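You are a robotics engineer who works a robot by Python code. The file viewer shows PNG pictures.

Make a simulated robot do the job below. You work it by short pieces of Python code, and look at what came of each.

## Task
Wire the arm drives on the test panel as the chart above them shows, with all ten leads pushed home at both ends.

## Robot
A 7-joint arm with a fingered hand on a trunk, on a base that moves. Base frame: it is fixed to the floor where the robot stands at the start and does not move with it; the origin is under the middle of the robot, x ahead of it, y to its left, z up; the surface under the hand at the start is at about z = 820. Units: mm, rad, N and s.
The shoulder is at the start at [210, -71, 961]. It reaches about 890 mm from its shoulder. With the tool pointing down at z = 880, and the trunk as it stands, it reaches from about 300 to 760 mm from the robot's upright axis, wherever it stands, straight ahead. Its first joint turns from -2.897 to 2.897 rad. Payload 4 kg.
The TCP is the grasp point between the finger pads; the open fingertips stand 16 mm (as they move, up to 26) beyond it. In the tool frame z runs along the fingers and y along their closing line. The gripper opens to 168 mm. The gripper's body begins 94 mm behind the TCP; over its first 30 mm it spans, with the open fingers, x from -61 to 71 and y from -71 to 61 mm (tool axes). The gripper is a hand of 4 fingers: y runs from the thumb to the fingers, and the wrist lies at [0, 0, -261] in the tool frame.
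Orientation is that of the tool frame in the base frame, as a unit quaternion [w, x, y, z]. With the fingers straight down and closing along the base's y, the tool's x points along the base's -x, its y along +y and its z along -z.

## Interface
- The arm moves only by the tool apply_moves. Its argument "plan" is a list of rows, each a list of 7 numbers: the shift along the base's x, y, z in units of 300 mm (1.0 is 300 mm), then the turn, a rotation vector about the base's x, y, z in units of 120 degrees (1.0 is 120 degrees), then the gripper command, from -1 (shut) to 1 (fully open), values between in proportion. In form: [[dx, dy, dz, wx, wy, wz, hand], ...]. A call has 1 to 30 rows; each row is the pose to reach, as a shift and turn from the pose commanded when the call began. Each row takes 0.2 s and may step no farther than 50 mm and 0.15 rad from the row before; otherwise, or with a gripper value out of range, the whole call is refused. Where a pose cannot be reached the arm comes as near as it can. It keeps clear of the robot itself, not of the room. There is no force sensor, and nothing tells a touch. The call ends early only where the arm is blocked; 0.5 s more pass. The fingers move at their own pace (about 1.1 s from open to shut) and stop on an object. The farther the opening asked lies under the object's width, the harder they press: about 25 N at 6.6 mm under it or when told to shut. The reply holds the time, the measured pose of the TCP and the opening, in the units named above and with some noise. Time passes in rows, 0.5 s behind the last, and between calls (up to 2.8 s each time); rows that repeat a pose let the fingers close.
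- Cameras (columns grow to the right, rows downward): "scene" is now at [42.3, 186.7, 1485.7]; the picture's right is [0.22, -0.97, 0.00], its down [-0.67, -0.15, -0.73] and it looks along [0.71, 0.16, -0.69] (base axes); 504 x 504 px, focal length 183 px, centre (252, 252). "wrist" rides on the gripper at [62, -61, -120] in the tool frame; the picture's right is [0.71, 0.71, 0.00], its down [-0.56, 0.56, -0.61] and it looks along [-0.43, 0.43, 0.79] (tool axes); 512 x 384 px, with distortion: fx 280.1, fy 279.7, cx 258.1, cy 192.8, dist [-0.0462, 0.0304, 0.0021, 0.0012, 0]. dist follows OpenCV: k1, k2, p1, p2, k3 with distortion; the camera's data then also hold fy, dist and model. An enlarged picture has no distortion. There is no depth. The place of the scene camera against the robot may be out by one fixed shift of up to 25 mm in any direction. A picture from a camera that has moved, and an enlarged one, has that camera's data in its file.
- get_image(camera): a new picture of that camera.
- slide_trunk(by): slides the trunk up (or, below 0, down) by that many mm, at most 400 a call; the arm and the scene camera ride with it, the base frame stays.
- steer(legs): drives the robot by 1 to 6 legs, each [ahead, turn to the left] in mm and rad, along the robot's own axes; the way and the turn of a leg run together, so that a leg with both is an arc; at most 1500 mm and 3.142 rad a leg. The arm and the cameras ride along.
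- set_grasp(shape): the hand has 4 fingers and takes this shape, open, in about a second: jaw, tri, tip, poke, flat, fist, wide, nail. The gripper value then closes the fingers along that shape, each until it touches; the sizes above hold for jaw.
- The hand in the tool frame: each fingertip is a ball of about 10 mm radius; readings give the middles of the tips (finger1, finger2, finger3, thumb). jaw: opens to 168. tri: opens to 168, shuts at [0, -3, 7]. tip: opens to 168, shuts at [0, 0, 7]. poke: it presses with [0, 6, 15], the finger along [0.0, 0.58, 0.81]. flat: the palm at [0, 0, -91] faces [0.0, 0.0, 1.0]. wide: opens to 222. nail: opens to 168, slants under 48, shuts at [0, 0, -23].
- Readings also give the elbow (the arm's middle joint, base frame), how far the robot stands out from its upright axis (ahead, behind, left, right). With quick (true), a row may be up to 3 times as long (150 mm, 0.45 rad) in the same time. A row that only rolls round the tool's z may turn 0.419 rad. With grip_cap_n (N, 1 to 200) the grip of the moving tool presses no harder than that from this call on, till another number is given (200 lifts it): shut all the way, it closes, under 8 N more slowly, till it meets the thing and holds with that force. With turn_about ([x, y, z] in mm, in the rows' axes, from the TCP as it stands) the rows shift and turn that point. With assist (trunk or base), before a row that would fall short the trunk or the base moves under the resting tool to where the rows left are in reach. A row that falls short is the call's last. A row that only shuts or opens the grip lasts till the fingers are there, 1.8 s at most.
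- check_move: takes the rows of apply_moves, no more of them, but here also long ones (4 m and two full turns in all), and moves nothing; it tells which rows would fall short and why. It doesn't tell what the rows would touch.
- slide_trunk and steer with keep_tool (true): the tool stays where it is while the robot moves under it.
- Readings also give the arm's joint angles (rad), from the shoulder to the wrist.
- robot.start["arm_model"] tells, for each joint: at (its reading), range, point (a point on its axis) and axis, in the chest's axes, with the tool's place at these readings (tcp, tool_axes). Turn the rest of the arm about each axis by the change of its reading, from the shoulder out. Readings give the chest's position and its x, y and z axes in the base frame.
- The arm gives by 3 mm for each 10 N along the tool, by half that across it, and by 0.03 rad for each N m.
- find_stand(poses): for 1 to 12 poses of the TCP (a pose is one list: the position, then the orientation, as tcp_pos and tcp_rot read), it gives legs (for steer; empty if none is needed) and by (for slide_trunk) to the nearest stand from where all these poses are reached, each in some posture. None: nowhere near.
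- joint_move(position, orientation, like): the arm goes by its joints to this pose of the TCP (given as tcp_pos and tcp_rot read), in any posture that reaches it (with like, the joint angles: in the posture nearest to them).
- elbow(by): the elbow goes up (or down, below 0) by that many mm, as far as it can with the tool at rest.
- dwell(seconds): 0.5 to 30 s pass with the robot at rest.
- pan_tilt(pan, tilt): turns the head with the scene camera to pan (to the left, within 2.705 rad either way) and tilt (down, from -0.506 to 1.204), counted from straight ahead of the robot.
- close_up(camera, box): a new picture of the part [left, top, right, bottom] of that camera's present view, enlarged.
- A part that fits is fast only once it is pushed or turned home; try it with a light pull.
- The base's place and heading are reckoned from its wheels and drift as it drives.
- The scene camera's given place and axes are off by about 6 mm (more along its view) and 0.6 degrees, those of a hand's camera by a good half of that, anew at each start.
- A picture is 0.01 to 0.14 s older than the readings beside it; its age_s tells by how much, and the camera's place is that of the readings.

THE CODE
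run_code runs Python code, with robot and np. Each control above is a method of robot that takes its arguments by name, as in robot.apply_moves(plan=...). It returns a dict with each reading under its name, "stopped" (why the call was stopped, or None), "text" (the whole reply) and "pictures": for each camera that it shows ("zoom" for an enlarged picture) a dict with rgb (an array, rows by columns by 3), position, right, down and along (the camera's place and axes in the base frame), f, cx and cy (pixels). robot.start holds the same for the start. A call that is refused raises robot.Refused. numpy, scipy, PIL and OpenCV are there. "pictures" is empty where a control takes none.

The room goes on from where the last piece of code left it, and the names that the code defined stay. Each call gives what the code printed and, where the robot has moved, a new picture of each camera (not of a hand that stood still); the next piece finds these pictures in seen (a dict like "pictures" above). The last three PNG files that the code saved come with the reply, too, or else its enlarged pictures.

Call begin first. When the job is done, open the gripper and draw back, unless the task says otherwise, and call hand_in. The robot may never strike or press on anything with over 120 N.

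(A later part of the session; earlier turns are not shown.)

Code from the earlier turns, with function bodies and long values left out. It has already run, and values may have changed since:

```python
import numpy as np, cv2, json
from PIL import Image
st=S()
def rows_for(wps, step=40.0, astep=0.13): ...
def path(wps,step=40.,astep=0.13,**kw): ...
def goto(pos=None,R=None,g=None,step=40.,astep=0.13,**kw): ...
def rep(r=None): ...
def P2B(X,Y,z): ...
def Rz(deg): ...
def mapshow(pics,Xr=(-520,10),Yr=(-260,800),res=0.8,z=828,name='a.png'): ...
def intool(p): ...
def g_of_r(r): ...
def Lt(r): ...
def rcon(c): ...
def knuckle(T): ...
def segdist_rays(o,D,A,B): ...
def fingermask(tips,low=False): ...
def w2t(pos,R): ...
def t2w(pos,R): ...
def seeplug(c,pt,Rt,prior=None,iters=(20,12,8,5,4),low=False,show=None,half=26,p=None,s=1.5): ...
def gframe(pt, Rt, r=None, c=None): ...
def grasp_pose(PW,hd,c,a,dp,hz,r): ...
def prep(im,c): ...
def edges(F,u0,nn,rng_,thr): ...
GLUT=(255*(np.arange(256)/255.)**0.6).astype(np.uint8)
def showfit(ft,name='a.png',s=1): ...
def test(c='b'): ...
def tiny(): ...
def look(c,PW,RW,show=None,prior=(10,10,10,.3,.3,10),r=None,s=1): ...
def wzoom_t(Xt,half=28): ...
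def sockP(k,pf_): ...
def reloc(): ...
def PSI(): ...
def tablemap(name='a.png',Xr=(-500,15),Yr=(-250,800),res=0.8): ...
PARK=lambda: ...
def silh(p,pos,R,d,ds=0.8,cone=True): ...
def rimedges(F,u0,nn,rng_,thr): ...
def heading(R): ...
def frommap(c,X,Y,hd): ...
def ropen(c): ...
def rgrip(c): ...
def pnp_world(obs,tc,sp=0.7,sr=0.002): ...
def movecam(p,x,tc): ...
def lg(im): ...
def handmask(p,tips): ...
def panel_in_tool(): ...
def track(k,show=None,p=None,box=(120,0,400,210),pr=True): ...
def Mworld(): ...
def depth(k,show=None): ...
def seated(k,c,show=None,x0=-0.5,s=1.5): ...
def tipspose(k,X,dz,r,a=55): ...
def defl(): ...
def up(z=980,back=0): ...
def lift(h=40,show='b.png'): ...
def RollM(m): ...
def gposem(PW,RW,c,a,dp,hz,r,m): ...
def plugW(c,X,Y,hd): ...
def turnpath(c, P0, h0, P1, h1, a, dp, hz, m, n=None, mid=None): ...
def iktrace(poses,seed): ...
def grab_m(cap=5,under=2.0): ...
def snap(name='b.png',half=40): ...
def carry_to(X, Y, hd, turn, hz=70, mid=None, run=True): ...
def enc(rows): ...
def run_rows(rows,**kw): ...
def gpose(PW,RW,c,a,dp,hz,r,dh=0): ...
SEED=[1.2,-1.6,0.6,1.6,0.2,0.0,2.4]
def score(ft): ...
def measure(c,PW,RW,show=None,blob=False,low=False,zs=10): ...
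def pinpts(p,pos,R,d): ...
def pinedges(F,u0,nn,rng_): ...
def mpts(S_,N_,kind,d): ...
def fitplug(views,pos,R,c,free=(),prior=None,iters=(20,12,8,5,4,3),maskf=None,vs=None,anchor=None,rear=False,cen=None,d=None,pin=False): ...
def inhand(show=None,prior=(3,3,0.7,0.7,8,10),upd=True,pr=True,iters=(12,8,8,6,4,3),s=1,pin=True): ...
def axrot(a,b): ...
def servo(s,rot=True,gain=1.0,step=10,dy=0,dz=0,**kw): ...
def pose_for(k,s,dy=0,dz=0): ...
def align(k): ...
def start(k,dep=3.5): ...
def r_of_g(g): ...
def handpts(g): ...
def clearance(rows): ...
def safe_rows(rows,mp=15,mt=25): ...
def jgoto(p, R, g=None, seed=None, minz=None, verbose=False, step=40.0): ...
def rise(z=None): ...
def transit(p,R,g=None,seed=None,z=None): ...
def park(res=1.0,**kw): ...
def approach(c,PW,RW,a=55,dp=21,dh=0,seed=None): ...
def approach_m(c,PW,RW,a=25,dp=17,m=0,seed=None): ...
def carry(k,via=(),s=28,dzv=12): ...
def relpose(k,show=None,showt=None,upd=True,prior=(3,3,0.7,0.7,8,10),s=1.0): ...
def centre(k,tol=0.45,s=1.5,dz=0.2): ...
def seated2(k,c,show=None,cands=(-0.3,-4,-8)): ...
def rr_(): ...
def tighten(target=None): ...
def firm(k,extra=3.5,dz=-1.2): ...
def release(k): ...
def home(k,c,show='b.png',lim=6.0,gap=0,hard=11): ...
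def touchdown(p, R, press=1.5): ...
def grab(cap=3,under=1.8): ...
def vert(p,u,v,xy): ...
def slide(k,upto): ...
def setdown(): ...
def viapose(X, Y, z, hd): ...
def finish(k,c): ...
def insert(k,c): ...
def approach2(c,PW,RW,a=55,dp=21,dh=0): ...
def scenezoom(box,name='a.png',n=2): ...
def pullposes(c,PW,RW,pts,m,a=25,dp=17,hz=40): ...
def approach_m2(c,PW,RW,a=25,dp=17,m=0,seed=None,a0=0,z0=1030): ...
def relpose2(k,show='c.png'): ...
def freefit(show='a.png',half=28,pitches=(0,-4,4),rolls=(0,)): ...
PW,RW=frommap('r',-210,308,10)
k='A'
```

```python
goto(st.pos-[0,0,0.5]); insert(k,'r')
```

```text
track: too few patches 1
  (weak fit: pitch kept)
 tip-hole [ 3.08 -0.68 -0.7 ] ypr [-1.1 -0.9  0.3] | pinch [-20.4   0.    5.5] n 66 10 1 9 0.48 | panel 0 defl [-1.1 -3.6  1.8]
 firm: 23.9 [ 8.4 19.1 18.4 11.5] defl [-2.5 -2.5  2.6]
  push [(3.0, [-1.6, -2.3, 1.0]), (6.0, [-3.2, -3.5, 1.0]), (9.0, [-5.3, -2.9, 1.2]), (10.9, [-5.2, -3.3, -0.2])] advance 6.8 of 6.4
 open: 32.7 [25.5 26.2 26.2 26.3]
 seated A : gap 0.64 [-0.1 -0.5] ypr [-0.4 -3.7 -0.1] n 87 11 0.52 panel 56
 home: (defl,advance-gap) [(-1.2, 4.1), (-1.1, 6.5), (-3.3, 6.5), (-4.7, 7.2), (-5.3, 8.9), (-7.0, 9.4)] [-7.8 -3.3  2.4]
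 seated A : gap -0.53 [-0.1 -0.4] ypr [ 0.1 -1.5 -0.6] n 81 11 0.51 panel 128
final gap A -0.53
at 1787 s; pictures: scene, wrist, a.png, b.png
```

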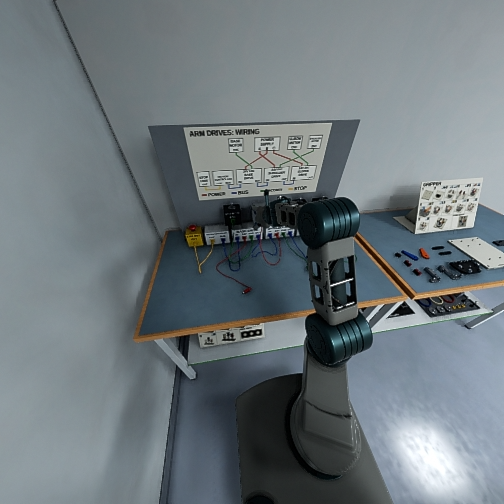

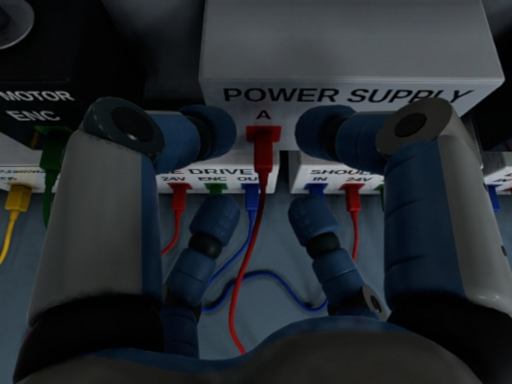

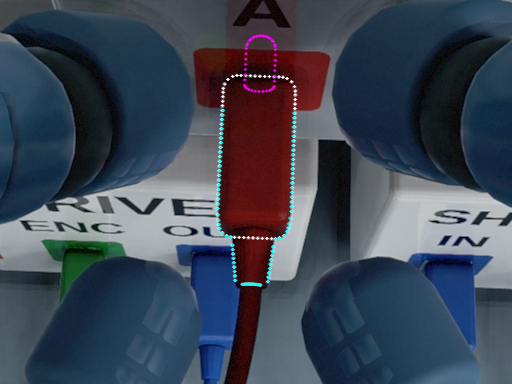

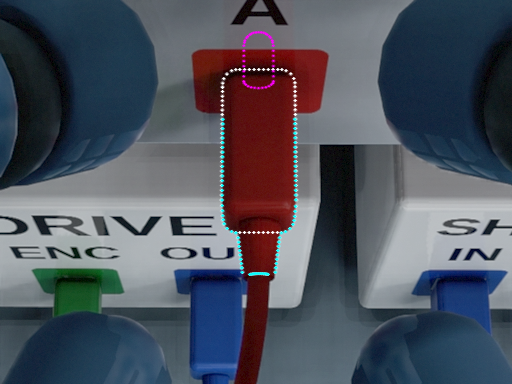

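```python
park(1.0); rep(); print(st.last['chest position'])
mapshow(st.map,(-400,-240),(380,560),0.2,name='b.png'); scenezoom([200,190,330,320],'c.png')
```

```text
t 1793.1 tcp [592.1, -191.9, 1060.0] err [ 1.16 -1.48  0.  ] rerr(deg) [-0.01  0.02 -0.02] open 37.1 q [1.124, -0.19, 0.499, 1.25, -0.358, 0.796, 2.25] elbow [254.1, 72.9, 1287.9]
[12.4, 334.1, 1074.3]
at 1793 s; pictures: scene, wrist, a.png, b.png, c.png
```

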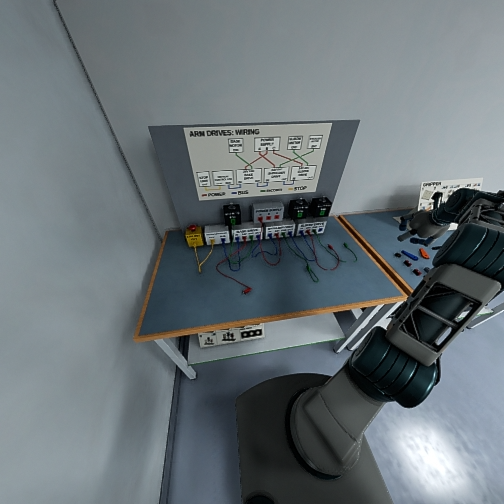

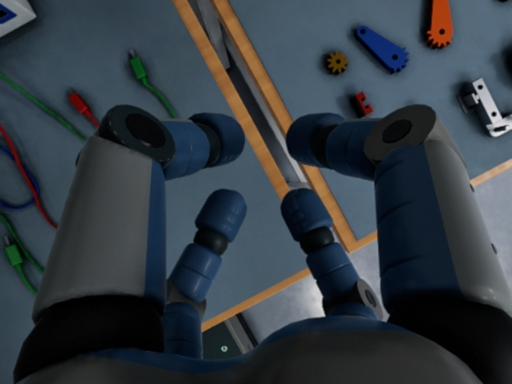

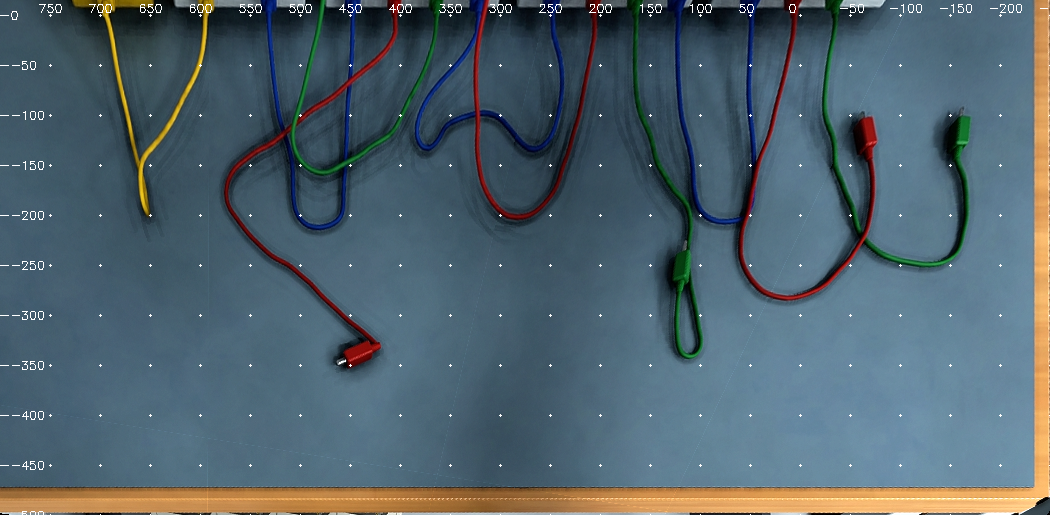

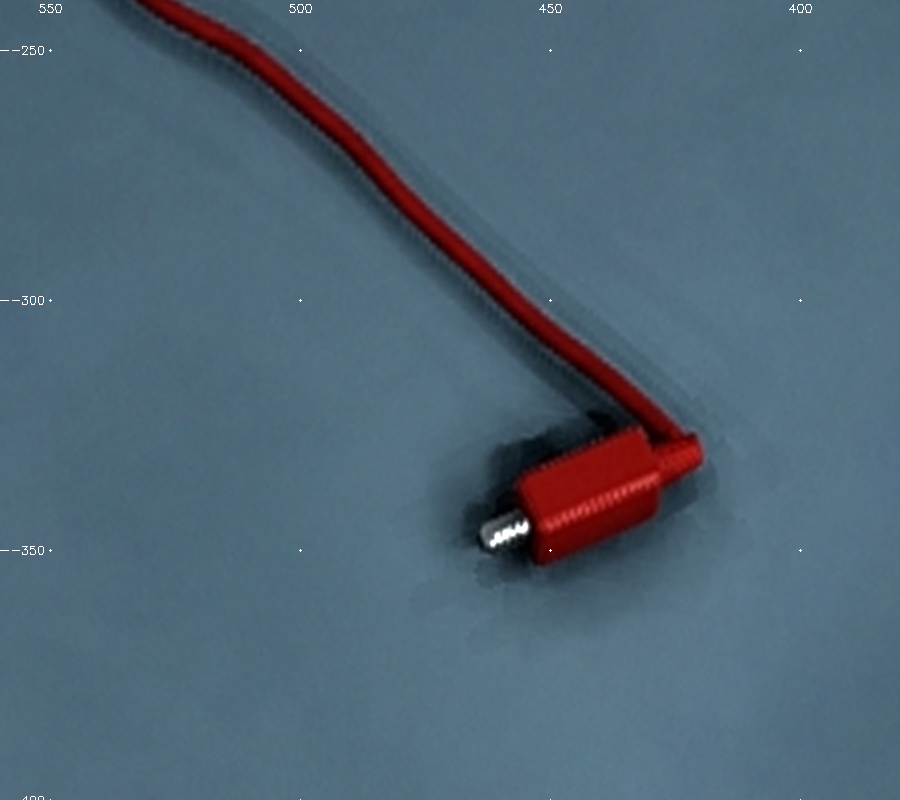

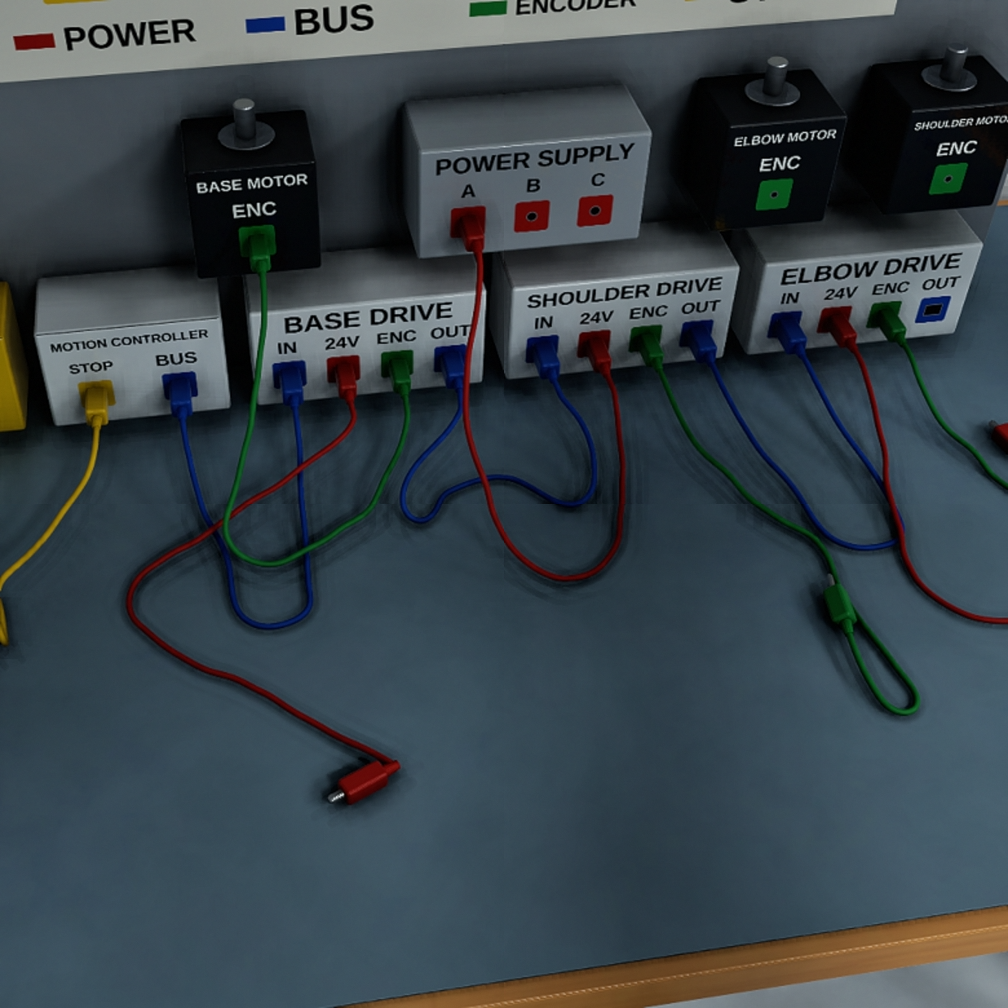

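```python
PW,RW=frommap('r',-340,442,115)
pts=[(-365,440,145,45),(-390,420,180,45),(-410,385,215,45),(-410,345,250,50),(-385,315,285,50),(-340,315,320,50),(-295,340,350,45),(-262,362,372,35),(-262,362,372,10)]
for m in (1,):
    ps=pullposes('r',PW,RW,pts,m,dp=15,hz=40)
    for sd in ([0.2,-0.3,0.6,1.8,-0.5,1.0,2.0],[0.7,-0.9,0.6,1.8,-0.5,1.0,2.0]):
        tr=iktrace(ps,sd); print(tr.round(2))
```

```text
map: front at [-343.75  454.44  826.55] heading 114.4 n 100 / 120 0.12
[[ 0.19 -0.23  0.53  1.99 -0.55  0.72  2.31  0.  ]
 [ 0.19 -0.22  0.46  1.98 -0.59  0.79  2.36  0.  ]
 [ 0.21 -0.32  0.54  1.82 -0.59  1.05  1.97  0.  ]
 [ 0.31 -0.6   0.56  1.75 -0.36  1.23  1.39  0.  ]
 [ 0.39 -0.92  0.5   1.84  0.12  1.23  0.58  0.  ]
 [ 0.42 -1.1   0.39  2.03  0.46  1.06 -0.13  0.  ]
 [ 0.5  -1.24  0.29  2.2   0.56  0.78 -0.68  0.  ]
 [ 0.61 -1.29  0.24  2.27  0.49  0.49 -1.25  0.  ]
 [ 0.71 -1.24  0.29  2.2   0.29  0.3  -1.79  0.  ]
 [ 0.77 -1.16  0.39  2.07  0.08  0.25 -2.22  0.  ]
 [ 0.77 -1.16  0.46  2.07  0.07  0.18 -2.21  0.  ]]
[[ 0.6  -0.79  0.65  1.78 -0.58  0.73  2.51  0.  ]
 [ 0.59 -0.78  0.58  1.77 -0.63  0.8   2.56  0.  ]
 [ 0.57 -0.78  0.67  1.6  -0.71  1.08  2.2   0.  ]
 [ 0.67 -1.02  0.75  1.44 -0.62  1.32  1.71  0.  ]
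 [ 0.71 -1.29  0.65  1.58  0.08  1.34  0.66  0.01]
 [ 0.67 -1.4   0.51  1.84  0.51  1.14 -0.14  0.  ]
 [ 0.73 -1.5   0.4   2.03  0.59  0.84 -0.7   0.  ]
 [ 0.82 -1.52  0.34  2.12  0.51  0.54 -1.26  0.  ]
 [ 0.89 -1.45  0.37  2.07  0.3   0.35 -1.79  0.  ]
 [ 0.93 -1.34  0.46  1.95  0.09  0.3  -2.2   0.  ]
 [ 0.93 -1.34  0.53  1.96  0.09  0.23 -2.19  0.  ]]
at 1793 s; pictures: none, as the robot has not moved
```

```python
ft=approach_m2('r',PW,RW,a=25,dp=15,m=1,seed=[0.19,-0.22,0.46,1.98,-0.59,0.79,2.36],a0=10); rep()
```

```text
Traceback (most recent call last):
  File "code198", line 1, in <module>
    ft=approach_m2('r',PW,RW,a=25,dp=15,m=1,seed=[0.19,-0.22,0.46,1.98,-0.59,0.79,2.36],a0=10); rep()
  File "code151", line 8, in approach_m2
    ft=measure(c,PW,RW,blob=True,zs=1.5); PW,RW=ft['P'],Rz(heading(ft['RW']))
  File "code81", line 9, in measure
    pt,Rt=w2t(*initplug(pw,c,PW-RW[:,0]*14,heading(RW),PW[2]))
               ~~~~~~~~^^^^^^^^^^^^^^^^^^^^^^^^^^^^^^^^^^^^^^
  File "code30", line 16, in initplug
    cen,P=best; w,V=np.linalg.eigh(np.cov(P.T)); ax=V[:,1]
    ^^^^^
TypeError: cannot unpack non-iterable NoneType object
at 1800 s; pictures: scene, wrist, 2758_zoom.png
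```

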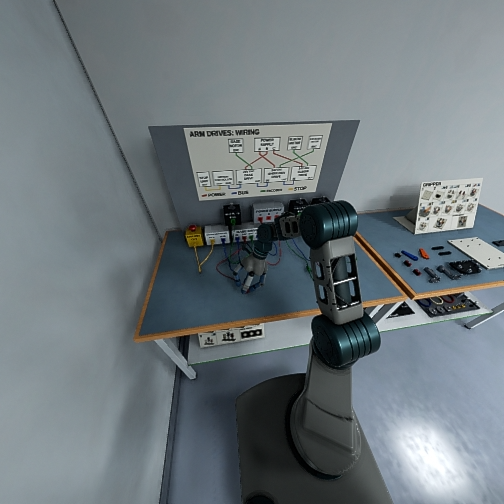

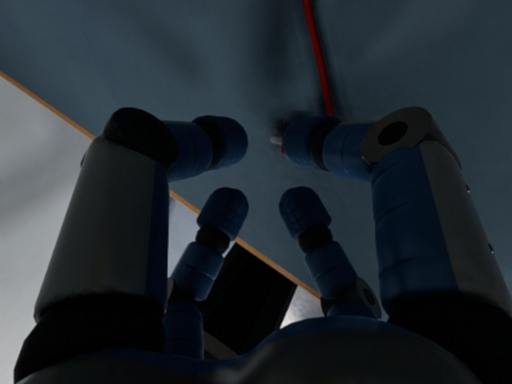

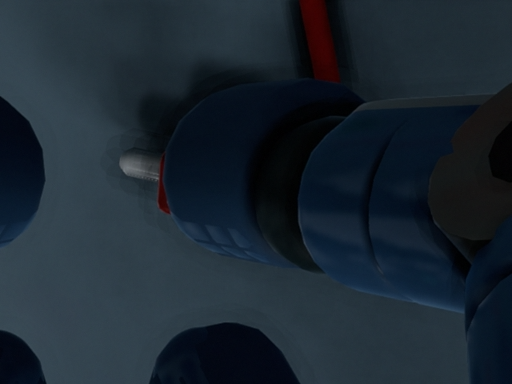

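```python
goto(st.pos+[0,0,22]-RW[:,0]*28,step=10); ft=measure('r',PW,RW,'a.png',blob=True,zs=0.7)
```

```text
plug [-343.1  457.1  826.8] ypr [113.3  -0.   -0. ] n 40 0 18 0.15 | defl [-0.2 -2.7  0.7]
at 1802 s; pictures: scene, wrist, a.png
```

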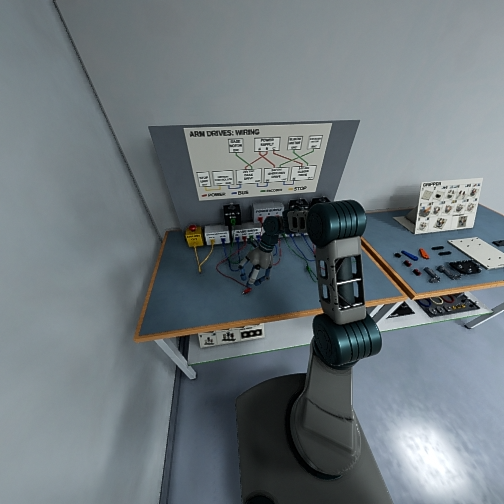

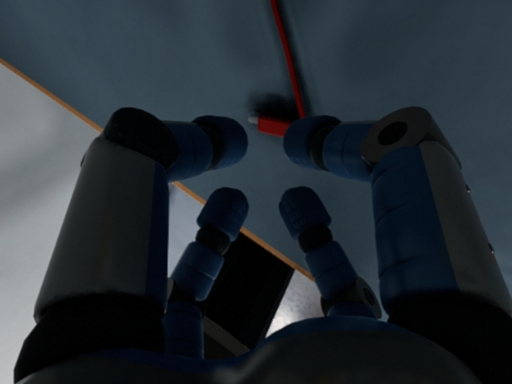

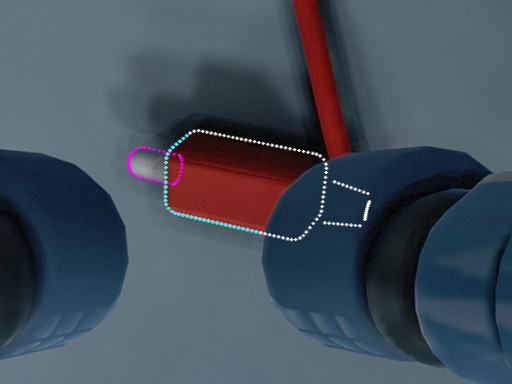

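```python
st.pl=dict(c='r',P=P2B(-343.3,456.5,826.3),R=Rz(113.6+PSI()),a=25,dp=15,m=1,dh=0); pl=st.pl
goto(*gposem(pl['P'],pl['R'],'r',25,15,24,ropen('r')+0.7,1),step=12); grab_m()
ps=pullposes('r',pl['P'],pl['R'],pts[:-1],1,dp=15,hz=40)
path([(ps[1][0],ps[1][1],None,6)]); snap('b.png'); print(rr_()); scenezoom([220,250,280,310],'a.png',1)
```

```text
down: defl [-0.49 -2.91  3.29]
 shut: 19.8 [[19.1, 0.4, 6.0], [0.4, 19.1, 5.6], [-12.0, -0.1, 3.5], [0.1, -14.1, 3.7]] defl [-1.16 -3.86  2.69]
[19.  19.1 12.  14.1]
at 1808 s; pictures: scene, wrist, b.png, a.png
```

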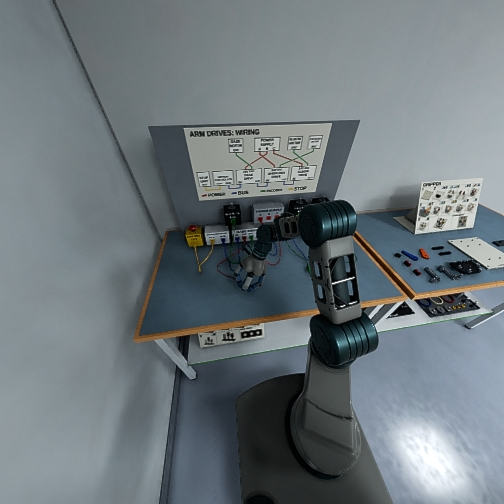

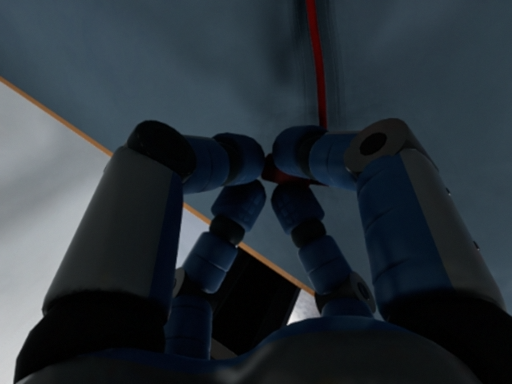

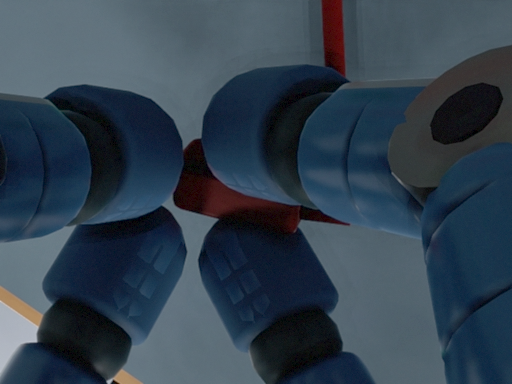

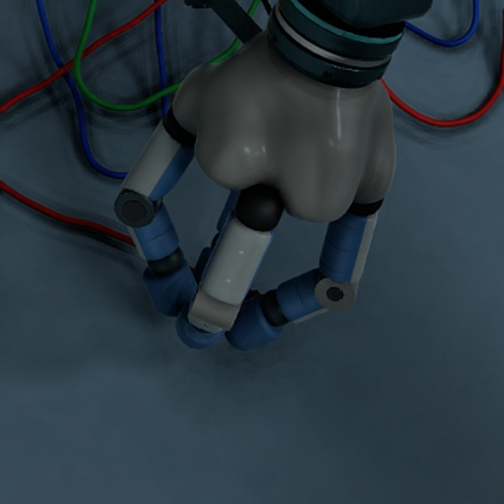

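```python
safe_rows(rows_for([(p,R,None,10) for p,R in ps[2:]],10,0.07),10,10); rep(); snap('b.png',60); scenezoom([210,220,310,320],'a.png',2)
```

```text
t 1822.8 tcp [613.2, 399.3, 866.5] err [-1.07 -4.31 -0.7 ] rerr(deg) [-0.12  0.11 -0.12] open 19.6 q [0.929, -1.339, 0.454, 1.955, 0.087, 0.305, -2.206] elbow [309.9, 276.7, 1293.1]
at 1823 s; pictures: scene, wrist, b.png, a.png
```

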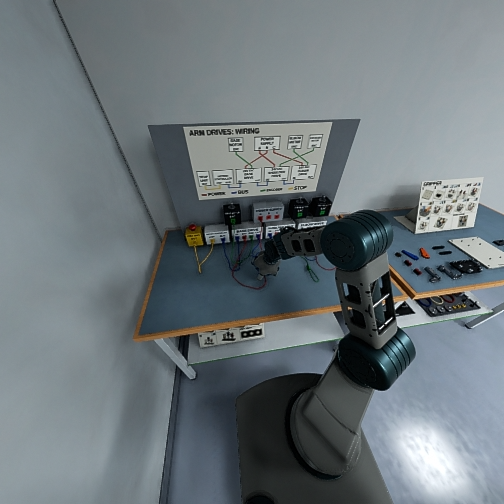

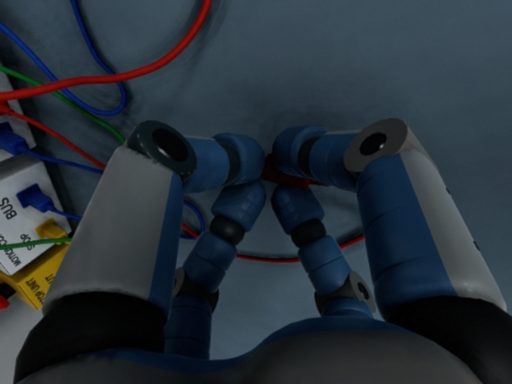

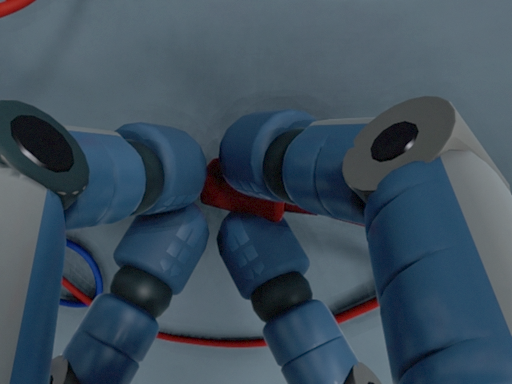

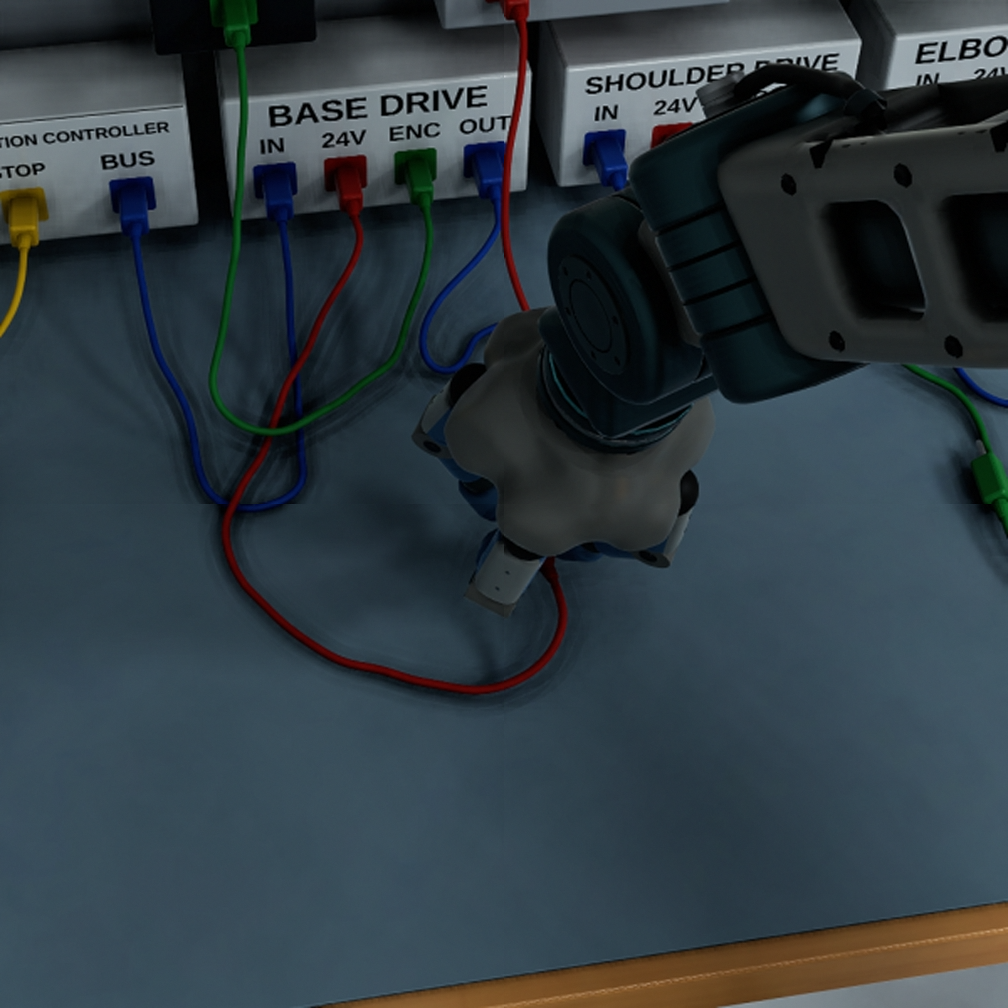

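```python
pl['P'],pl['R']=plugW('r',-262,362,12); setdown(); park(1.0); rep()
```

```text
set down: defl [-1.8 -3.   2.2] open 34.5 [27.4 26.7 25.9 26.5]
t 1841.0 tcp [590.3, -193.0, 1061.8] err [-0.64 -2.58  1.8 ] rerr(deg) [-0.07 -0.07 -0.02] open 37.2 q [1.244, -0.354, 0.529, 1.201, -0.326, 0.812, 2.267] elbow [244.5, 62.4, 1283.3]
at 1841 s; pictures: scene, wrist, a.png
```

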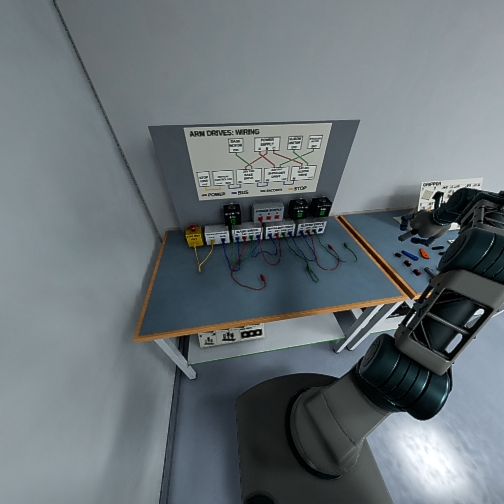

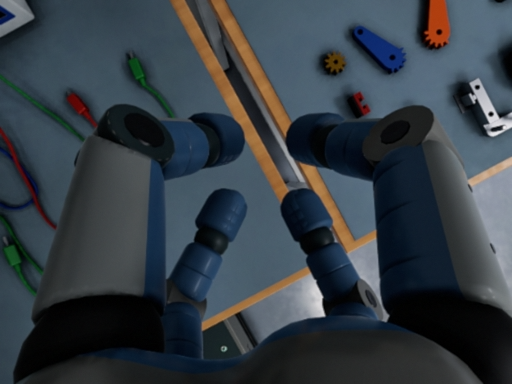

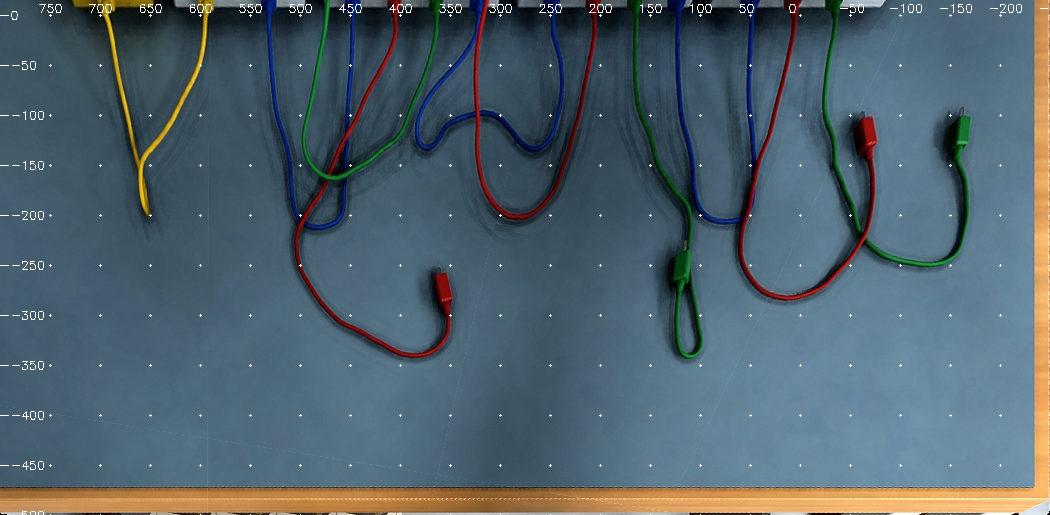

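```python
PW,RW=frommap('r',-272,357,14)
print(iktrace([gpose(PW,RW,'r',55,22,45,26),gpose(PW,RW,'r',55,22,10,26)],SEED).round(2))
ft=approach('r',PW,RW,a=55,dp=21,seed=SEED); rep()
```

```text
map: front at [-260.99  361.03  826.54] heading 13.6 n 118 / 126 0.19
[[ 1.48 -1.96  0.61  2.06  0.22 -0.47  2.59  0.  ]
 [ 1.47 -1.96  0.72  2.04  0.23 -0.55  2.62  0.  ]]
 plug [-261.3  362.   824.9] ypr [12.4  0.1 -0. ] n 102 11 15 0.24 | defl [-0.6 -1.9  2.2]
 plug [-261.   361.4  825. ] ypr [12.1 -0.  -0. ] n 95 7 15 0.40 | defl [-2.6 -0.8  1.6]
t 1847.1 tcp [600.0, 399.0, 862.6] err [-2.51 -0.95  1.59] rerr(deg) [ 0.16 -0.21  0.31] open 32.6 q [0.883, -1.456, 0.468, 2.47, 0.368, -0.696, 2.8] elbow [309.0, 304.0, 1282.2]
at 1847 s; pictures: scene, wrist, a.png
```

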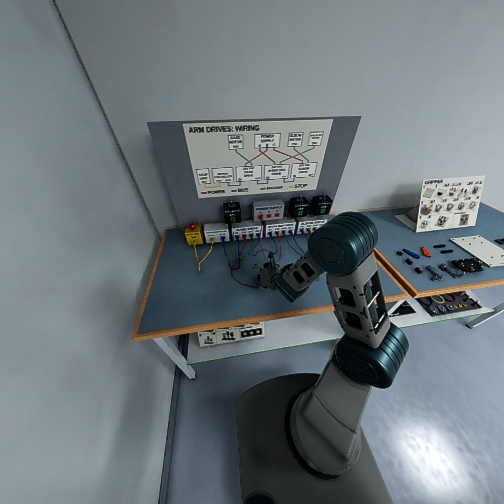

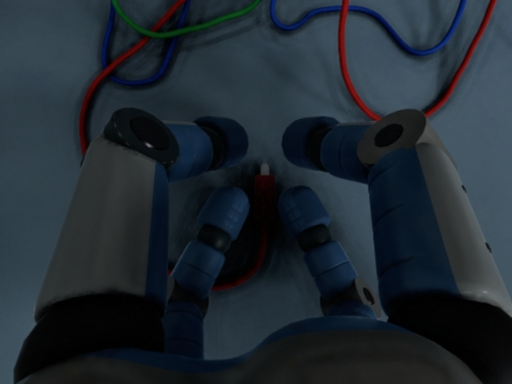

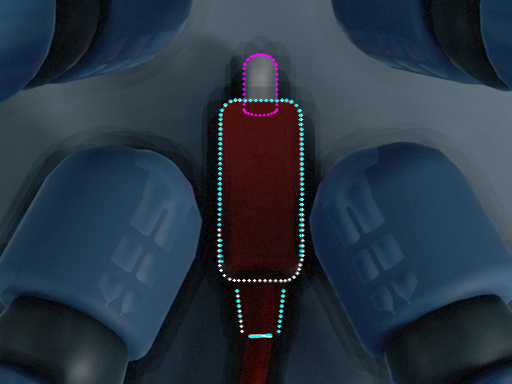

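```python
ft=grab(); ft=lift(40,'b.png'); k='B'
r=carry(k,via=[viapose(-240,345,950,14),viapose(-180,285,995,10),viapose(-90,272,998,2)],dzv=12); scenezoom([200,190,330,320],'a.png')
```

```text
touchdown at -2.8, give 1.4
 shut: 25.2 [18.3 19.5 19.8 20.2] defl [-1.4 -3.3  3.3]
  cap 4.5 25.4 [15.7 20.4 18.9 18.5]
 in hand: pinch [-22.6  -0.8   4.6] tilt,yaw,roll [55.  -1.4 -1.6] | tip [-249.6  363.1  822.9] ypr [10.7 -0.  -1.6] n 28 11 2 5 0.24 | defl [-1.4 -3.3  3.1]
 in hand: pinch [-22.9  -0.3   4.2] tilt,yaw,roll [55.5 -1.9  3.3] | tip [-249.5  362.8  862.6] ypr [10.3  0.5  3.3] n 46 11 2 13 0.21 | defl [ 1.2 -2.4  1.6]
 tip-hole [-29.37  -1.84   0.74] ypr [ 0.6 -0.9  1.8] | pinch [-22.9  -0.4   4.5] n 50 11 2 15 0.27 | panel 160 defl [-1.9 -1.7  0.6]
at 1866 s; pictures: scene, wrist, b.png, a.png
```

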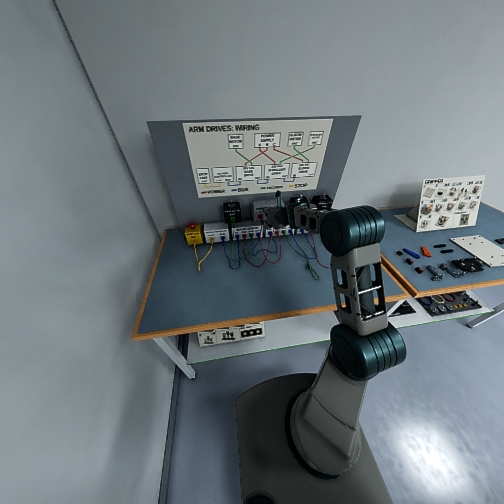

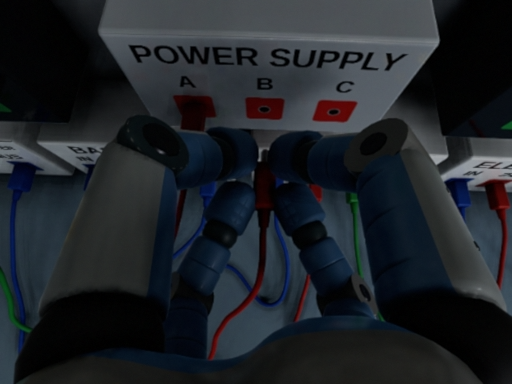

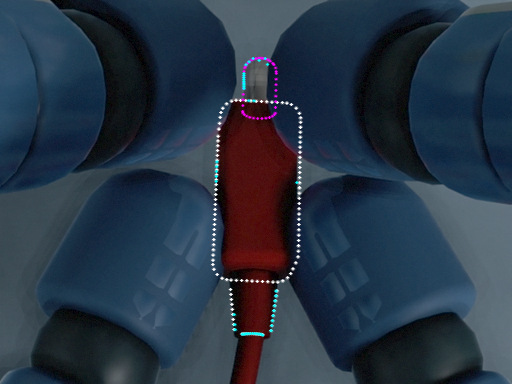

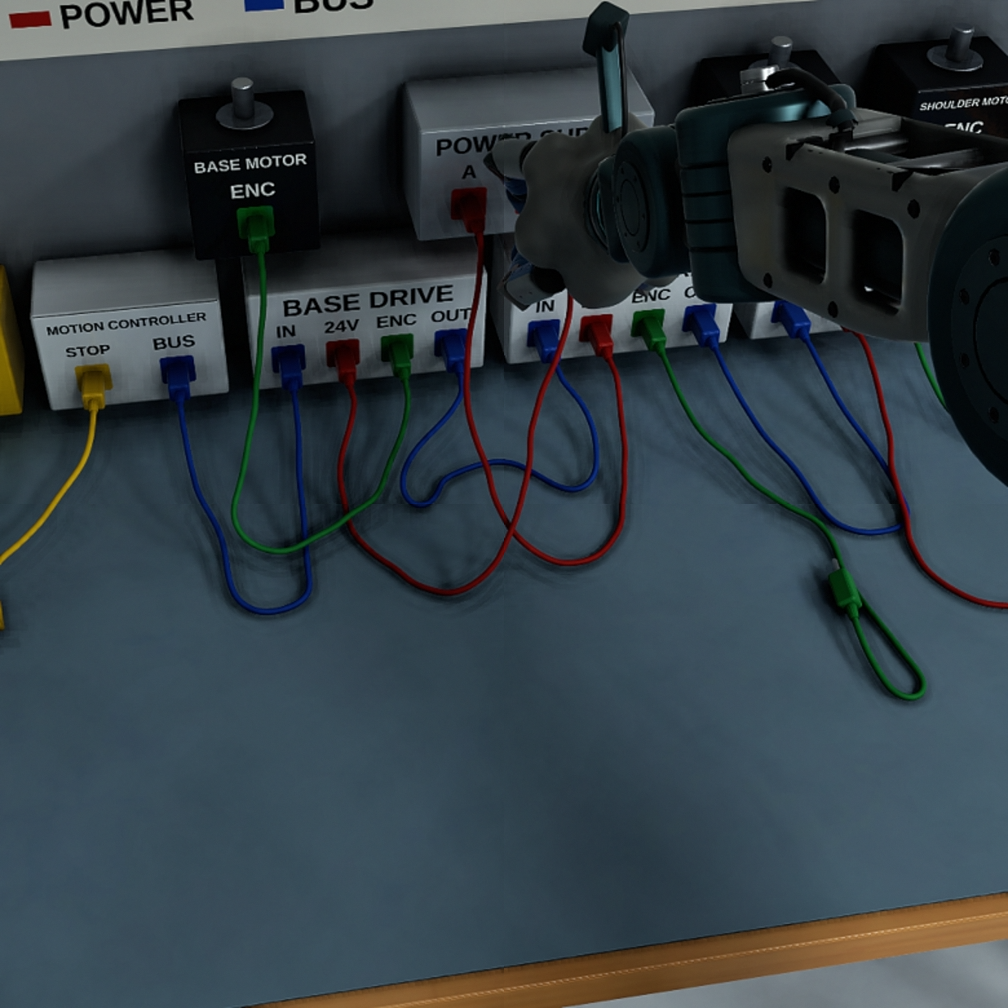

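```python
goto(None,None,None,grip_cap_n=3); st.last=robot.dwell(seconds=1.2); print(rr_()); relpose(k); r=align(k); print(centre(k)); relpose(k,'c.png',s=1.5);
```

```text
[17.6  20.3  19.51 18.9 ]
 tip-hole [-29.57  -1.5    0.17] ypr [ 1.  -0.6 -0.1] | pinch [-22.9  -0.6   4.6] n 59 11 4 14 0.35 | panel 160 defl [-2.  -1.7  0.3]
 tip-hole [-9.55  0.29  0.17] ypr [ 0.1 -0.3  0.5] | pinch [-22.9  -0.6   4.5] n 67 10 4 20 0.61 | panel 79 defl [-1.2 -2.7  0.2]
  (weak fit: pitch kept)
 tip-hole [-4.22  0.74  0.23] ypr [ 0.2 -0.2 -0.3] | pinch [-22.9  -0.7   4.5] n 65 11 3 11 0.33 | panel 50 defl [-0.4 -1.9  0.9]
 tip-hole [-1.92 -1.27  0.14] ypr [ 0.1 -1.7  0.8] | pinch [-23.   -0.6   5. ] n 71 8 5 21 0.47 | panel 31 defl [-0.7 -3.2  0.2]
 tip-hole [-1.89 -0.2  -0.26] ypr [ 0.1 -0.3  0.8] | pinch [-22.9  -0.6   4.5] n 71 9 5 23 0.51 | panel 33 defl [-0.9 -3.3 -0.2]
  (weak fit: pitch kept)
 tip-hole [-0.77 -0.44 -0.56] ypr [ 0.  -0.2  1.2] | pinch [-22.9  -0.6   4.5] n 70 8 5 23 0.52 | panel 27 defl [-0.6 -2.8 -0.9]
  (weak fit: pitch kept)
 tip-hole [-0.68  0.71  0.6 ] ypr [ 0.1 -0.3 -0.3] | pinch [-22.9  -0.7   4.4] n 70 10 3 24 0.39 | panel 24 defl [-0.4 -2.8  0.2]
  (weak fit: pitch kept)
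 tip-hole [-0.78 -0.44  0.2 ] ypr [ 0.  -0.2 -0.4] | pinch [-22.9  -0.7   4.4] n 72 10 4 24 0.34 | panel 26 defl [-0.4 -3.6 -0.5]
True
  (weak fit: pitch kept)
 tip-hole [-0.77 -0.36  0.23] ypr [ 0.  -0.2 -0.3] | pinch [-22.9  -0.7   4.4] n 72 9 4 24 0.35 | panel 25 defl [-0.4 -3.6 -0.5]
at 1894 s; pictures: scene, wrist, c.png
```

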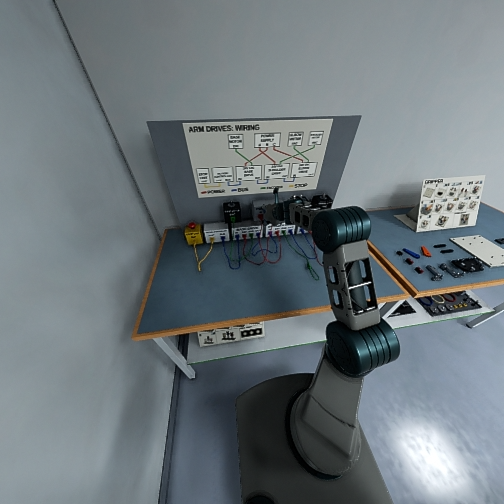

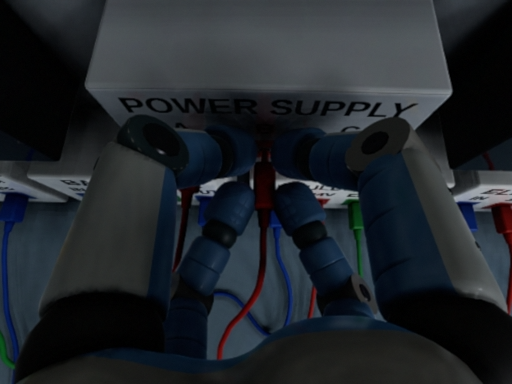

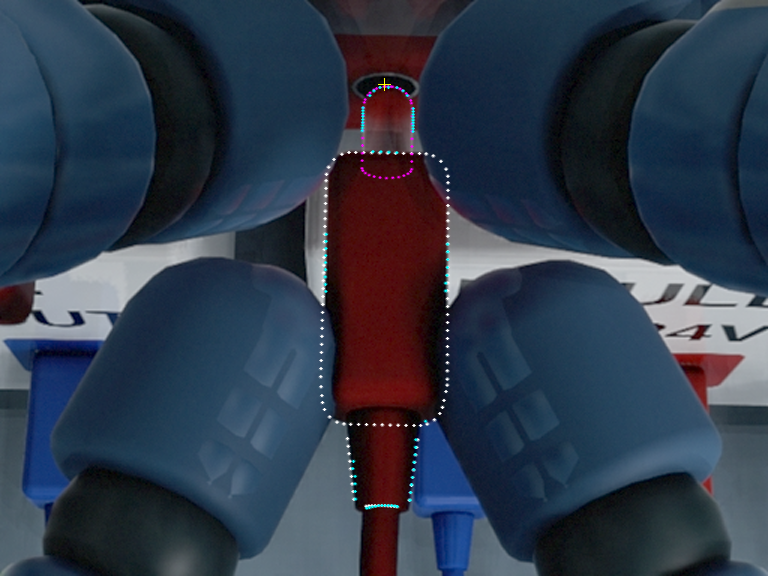

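```python
insert(k,'r')
```

```text
track: too few patches 2
  (weak fit: pitch kept)
 tip-hole [ 3.26 -0.43 -0.11] ypr [-0.3 -0.1  0.4] | pinch [-22.7  -0.7   4.7] n 67 10 0 17 0.52 | panel 0 defl [-1.9 -2.3  0.4]
 firm: 24.2 [ 7.3 17.5 18.  13.5] defl [-2.4 -3.9  0.4]
  push [(3.0, [-1.6, -3.9, 1.1]), (6.0, [-3.5, -3.3, -0.1]), (9.0, [-7.1, -2.3, -0.1]), (10.7, [-6.4, -2.3, 1.4])] advance 6.2 of 6.2
 open: 32.5 [24.8 25.5 25.5 25.2]
 seated B : gap 4.15 [-0.2 -0.1] ypr [ 0.9 -1.8 -1.3] n 95 11 0.16 panel 88
 home: (defl,advance-gap) [(1.0, 2.9), (-1.5, 2.6), (-2.8, 3.4), (-3.7, 4.8), (-2.8, 7.9), (-3.1, 9.8), (-6.0, 9.1), (-7.8, 9.5)] [-9.  -3.1  0.6]
 seated B : gap -0.36 [-0.1 -0.2] ypr [ 0.2 -0.8  2.6] n 81 11 0.24 panel 129
final gap B -0.36
at 1924 s; pictures: scene, wrist, a.png, b.png
```

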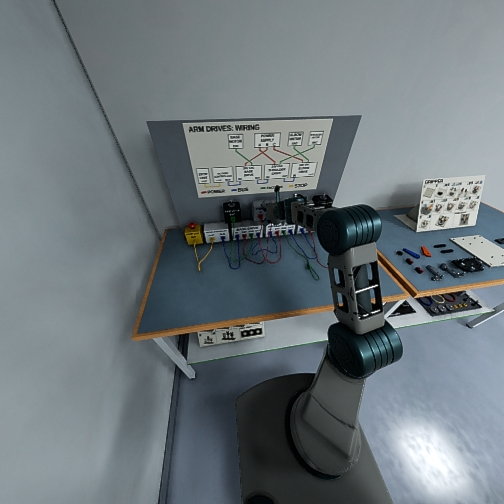

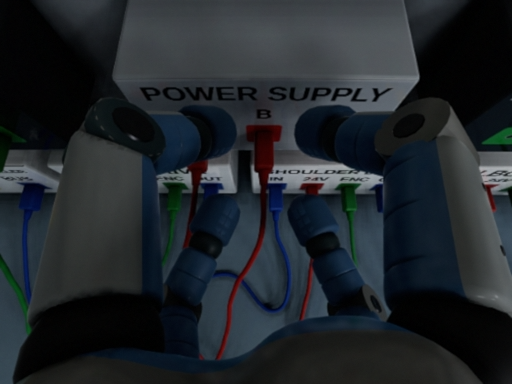

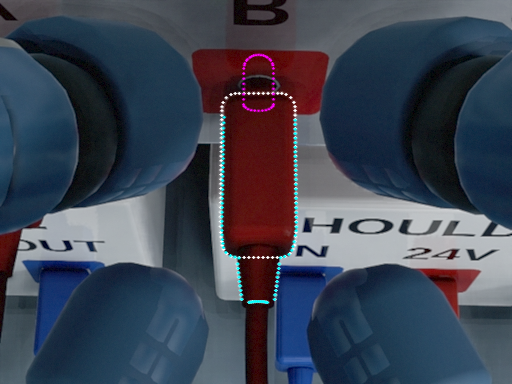

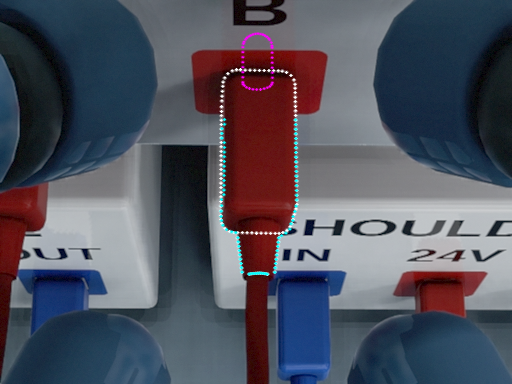

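```python
park(1.0); print(st.last['chest position'])
if st.last['chest position'][2]<1062: st.last=robot.slide_trunk(by=1078-st.last['chest position'][2],keep_tool=True)
PW,RW=frommap('g',-250,119,-5)
p,R=gpose(PW,RW,'g',55,21,60,ropen('g')+6); transit(p,R,g_of_r(ropen('g')+6),SEED)
pt,Rt=w2t(PW,RW); z=wzoom_t(pt-Rt[:,0]*20,55); Image.fromarray(cv2.resize(GLUT[z['rgb']],None,fx=2,fy=2,interpolation=cv2.INTER_CUBIC)).save('b.png')
```

```text
[11.9, 334.1, 1062.5]
map: front at [-237.77  116.26  826.55] heading -4.0 n 99 / 123 0.56
at 1933 s; pictures: scene, wrist, a.png, b.png
```

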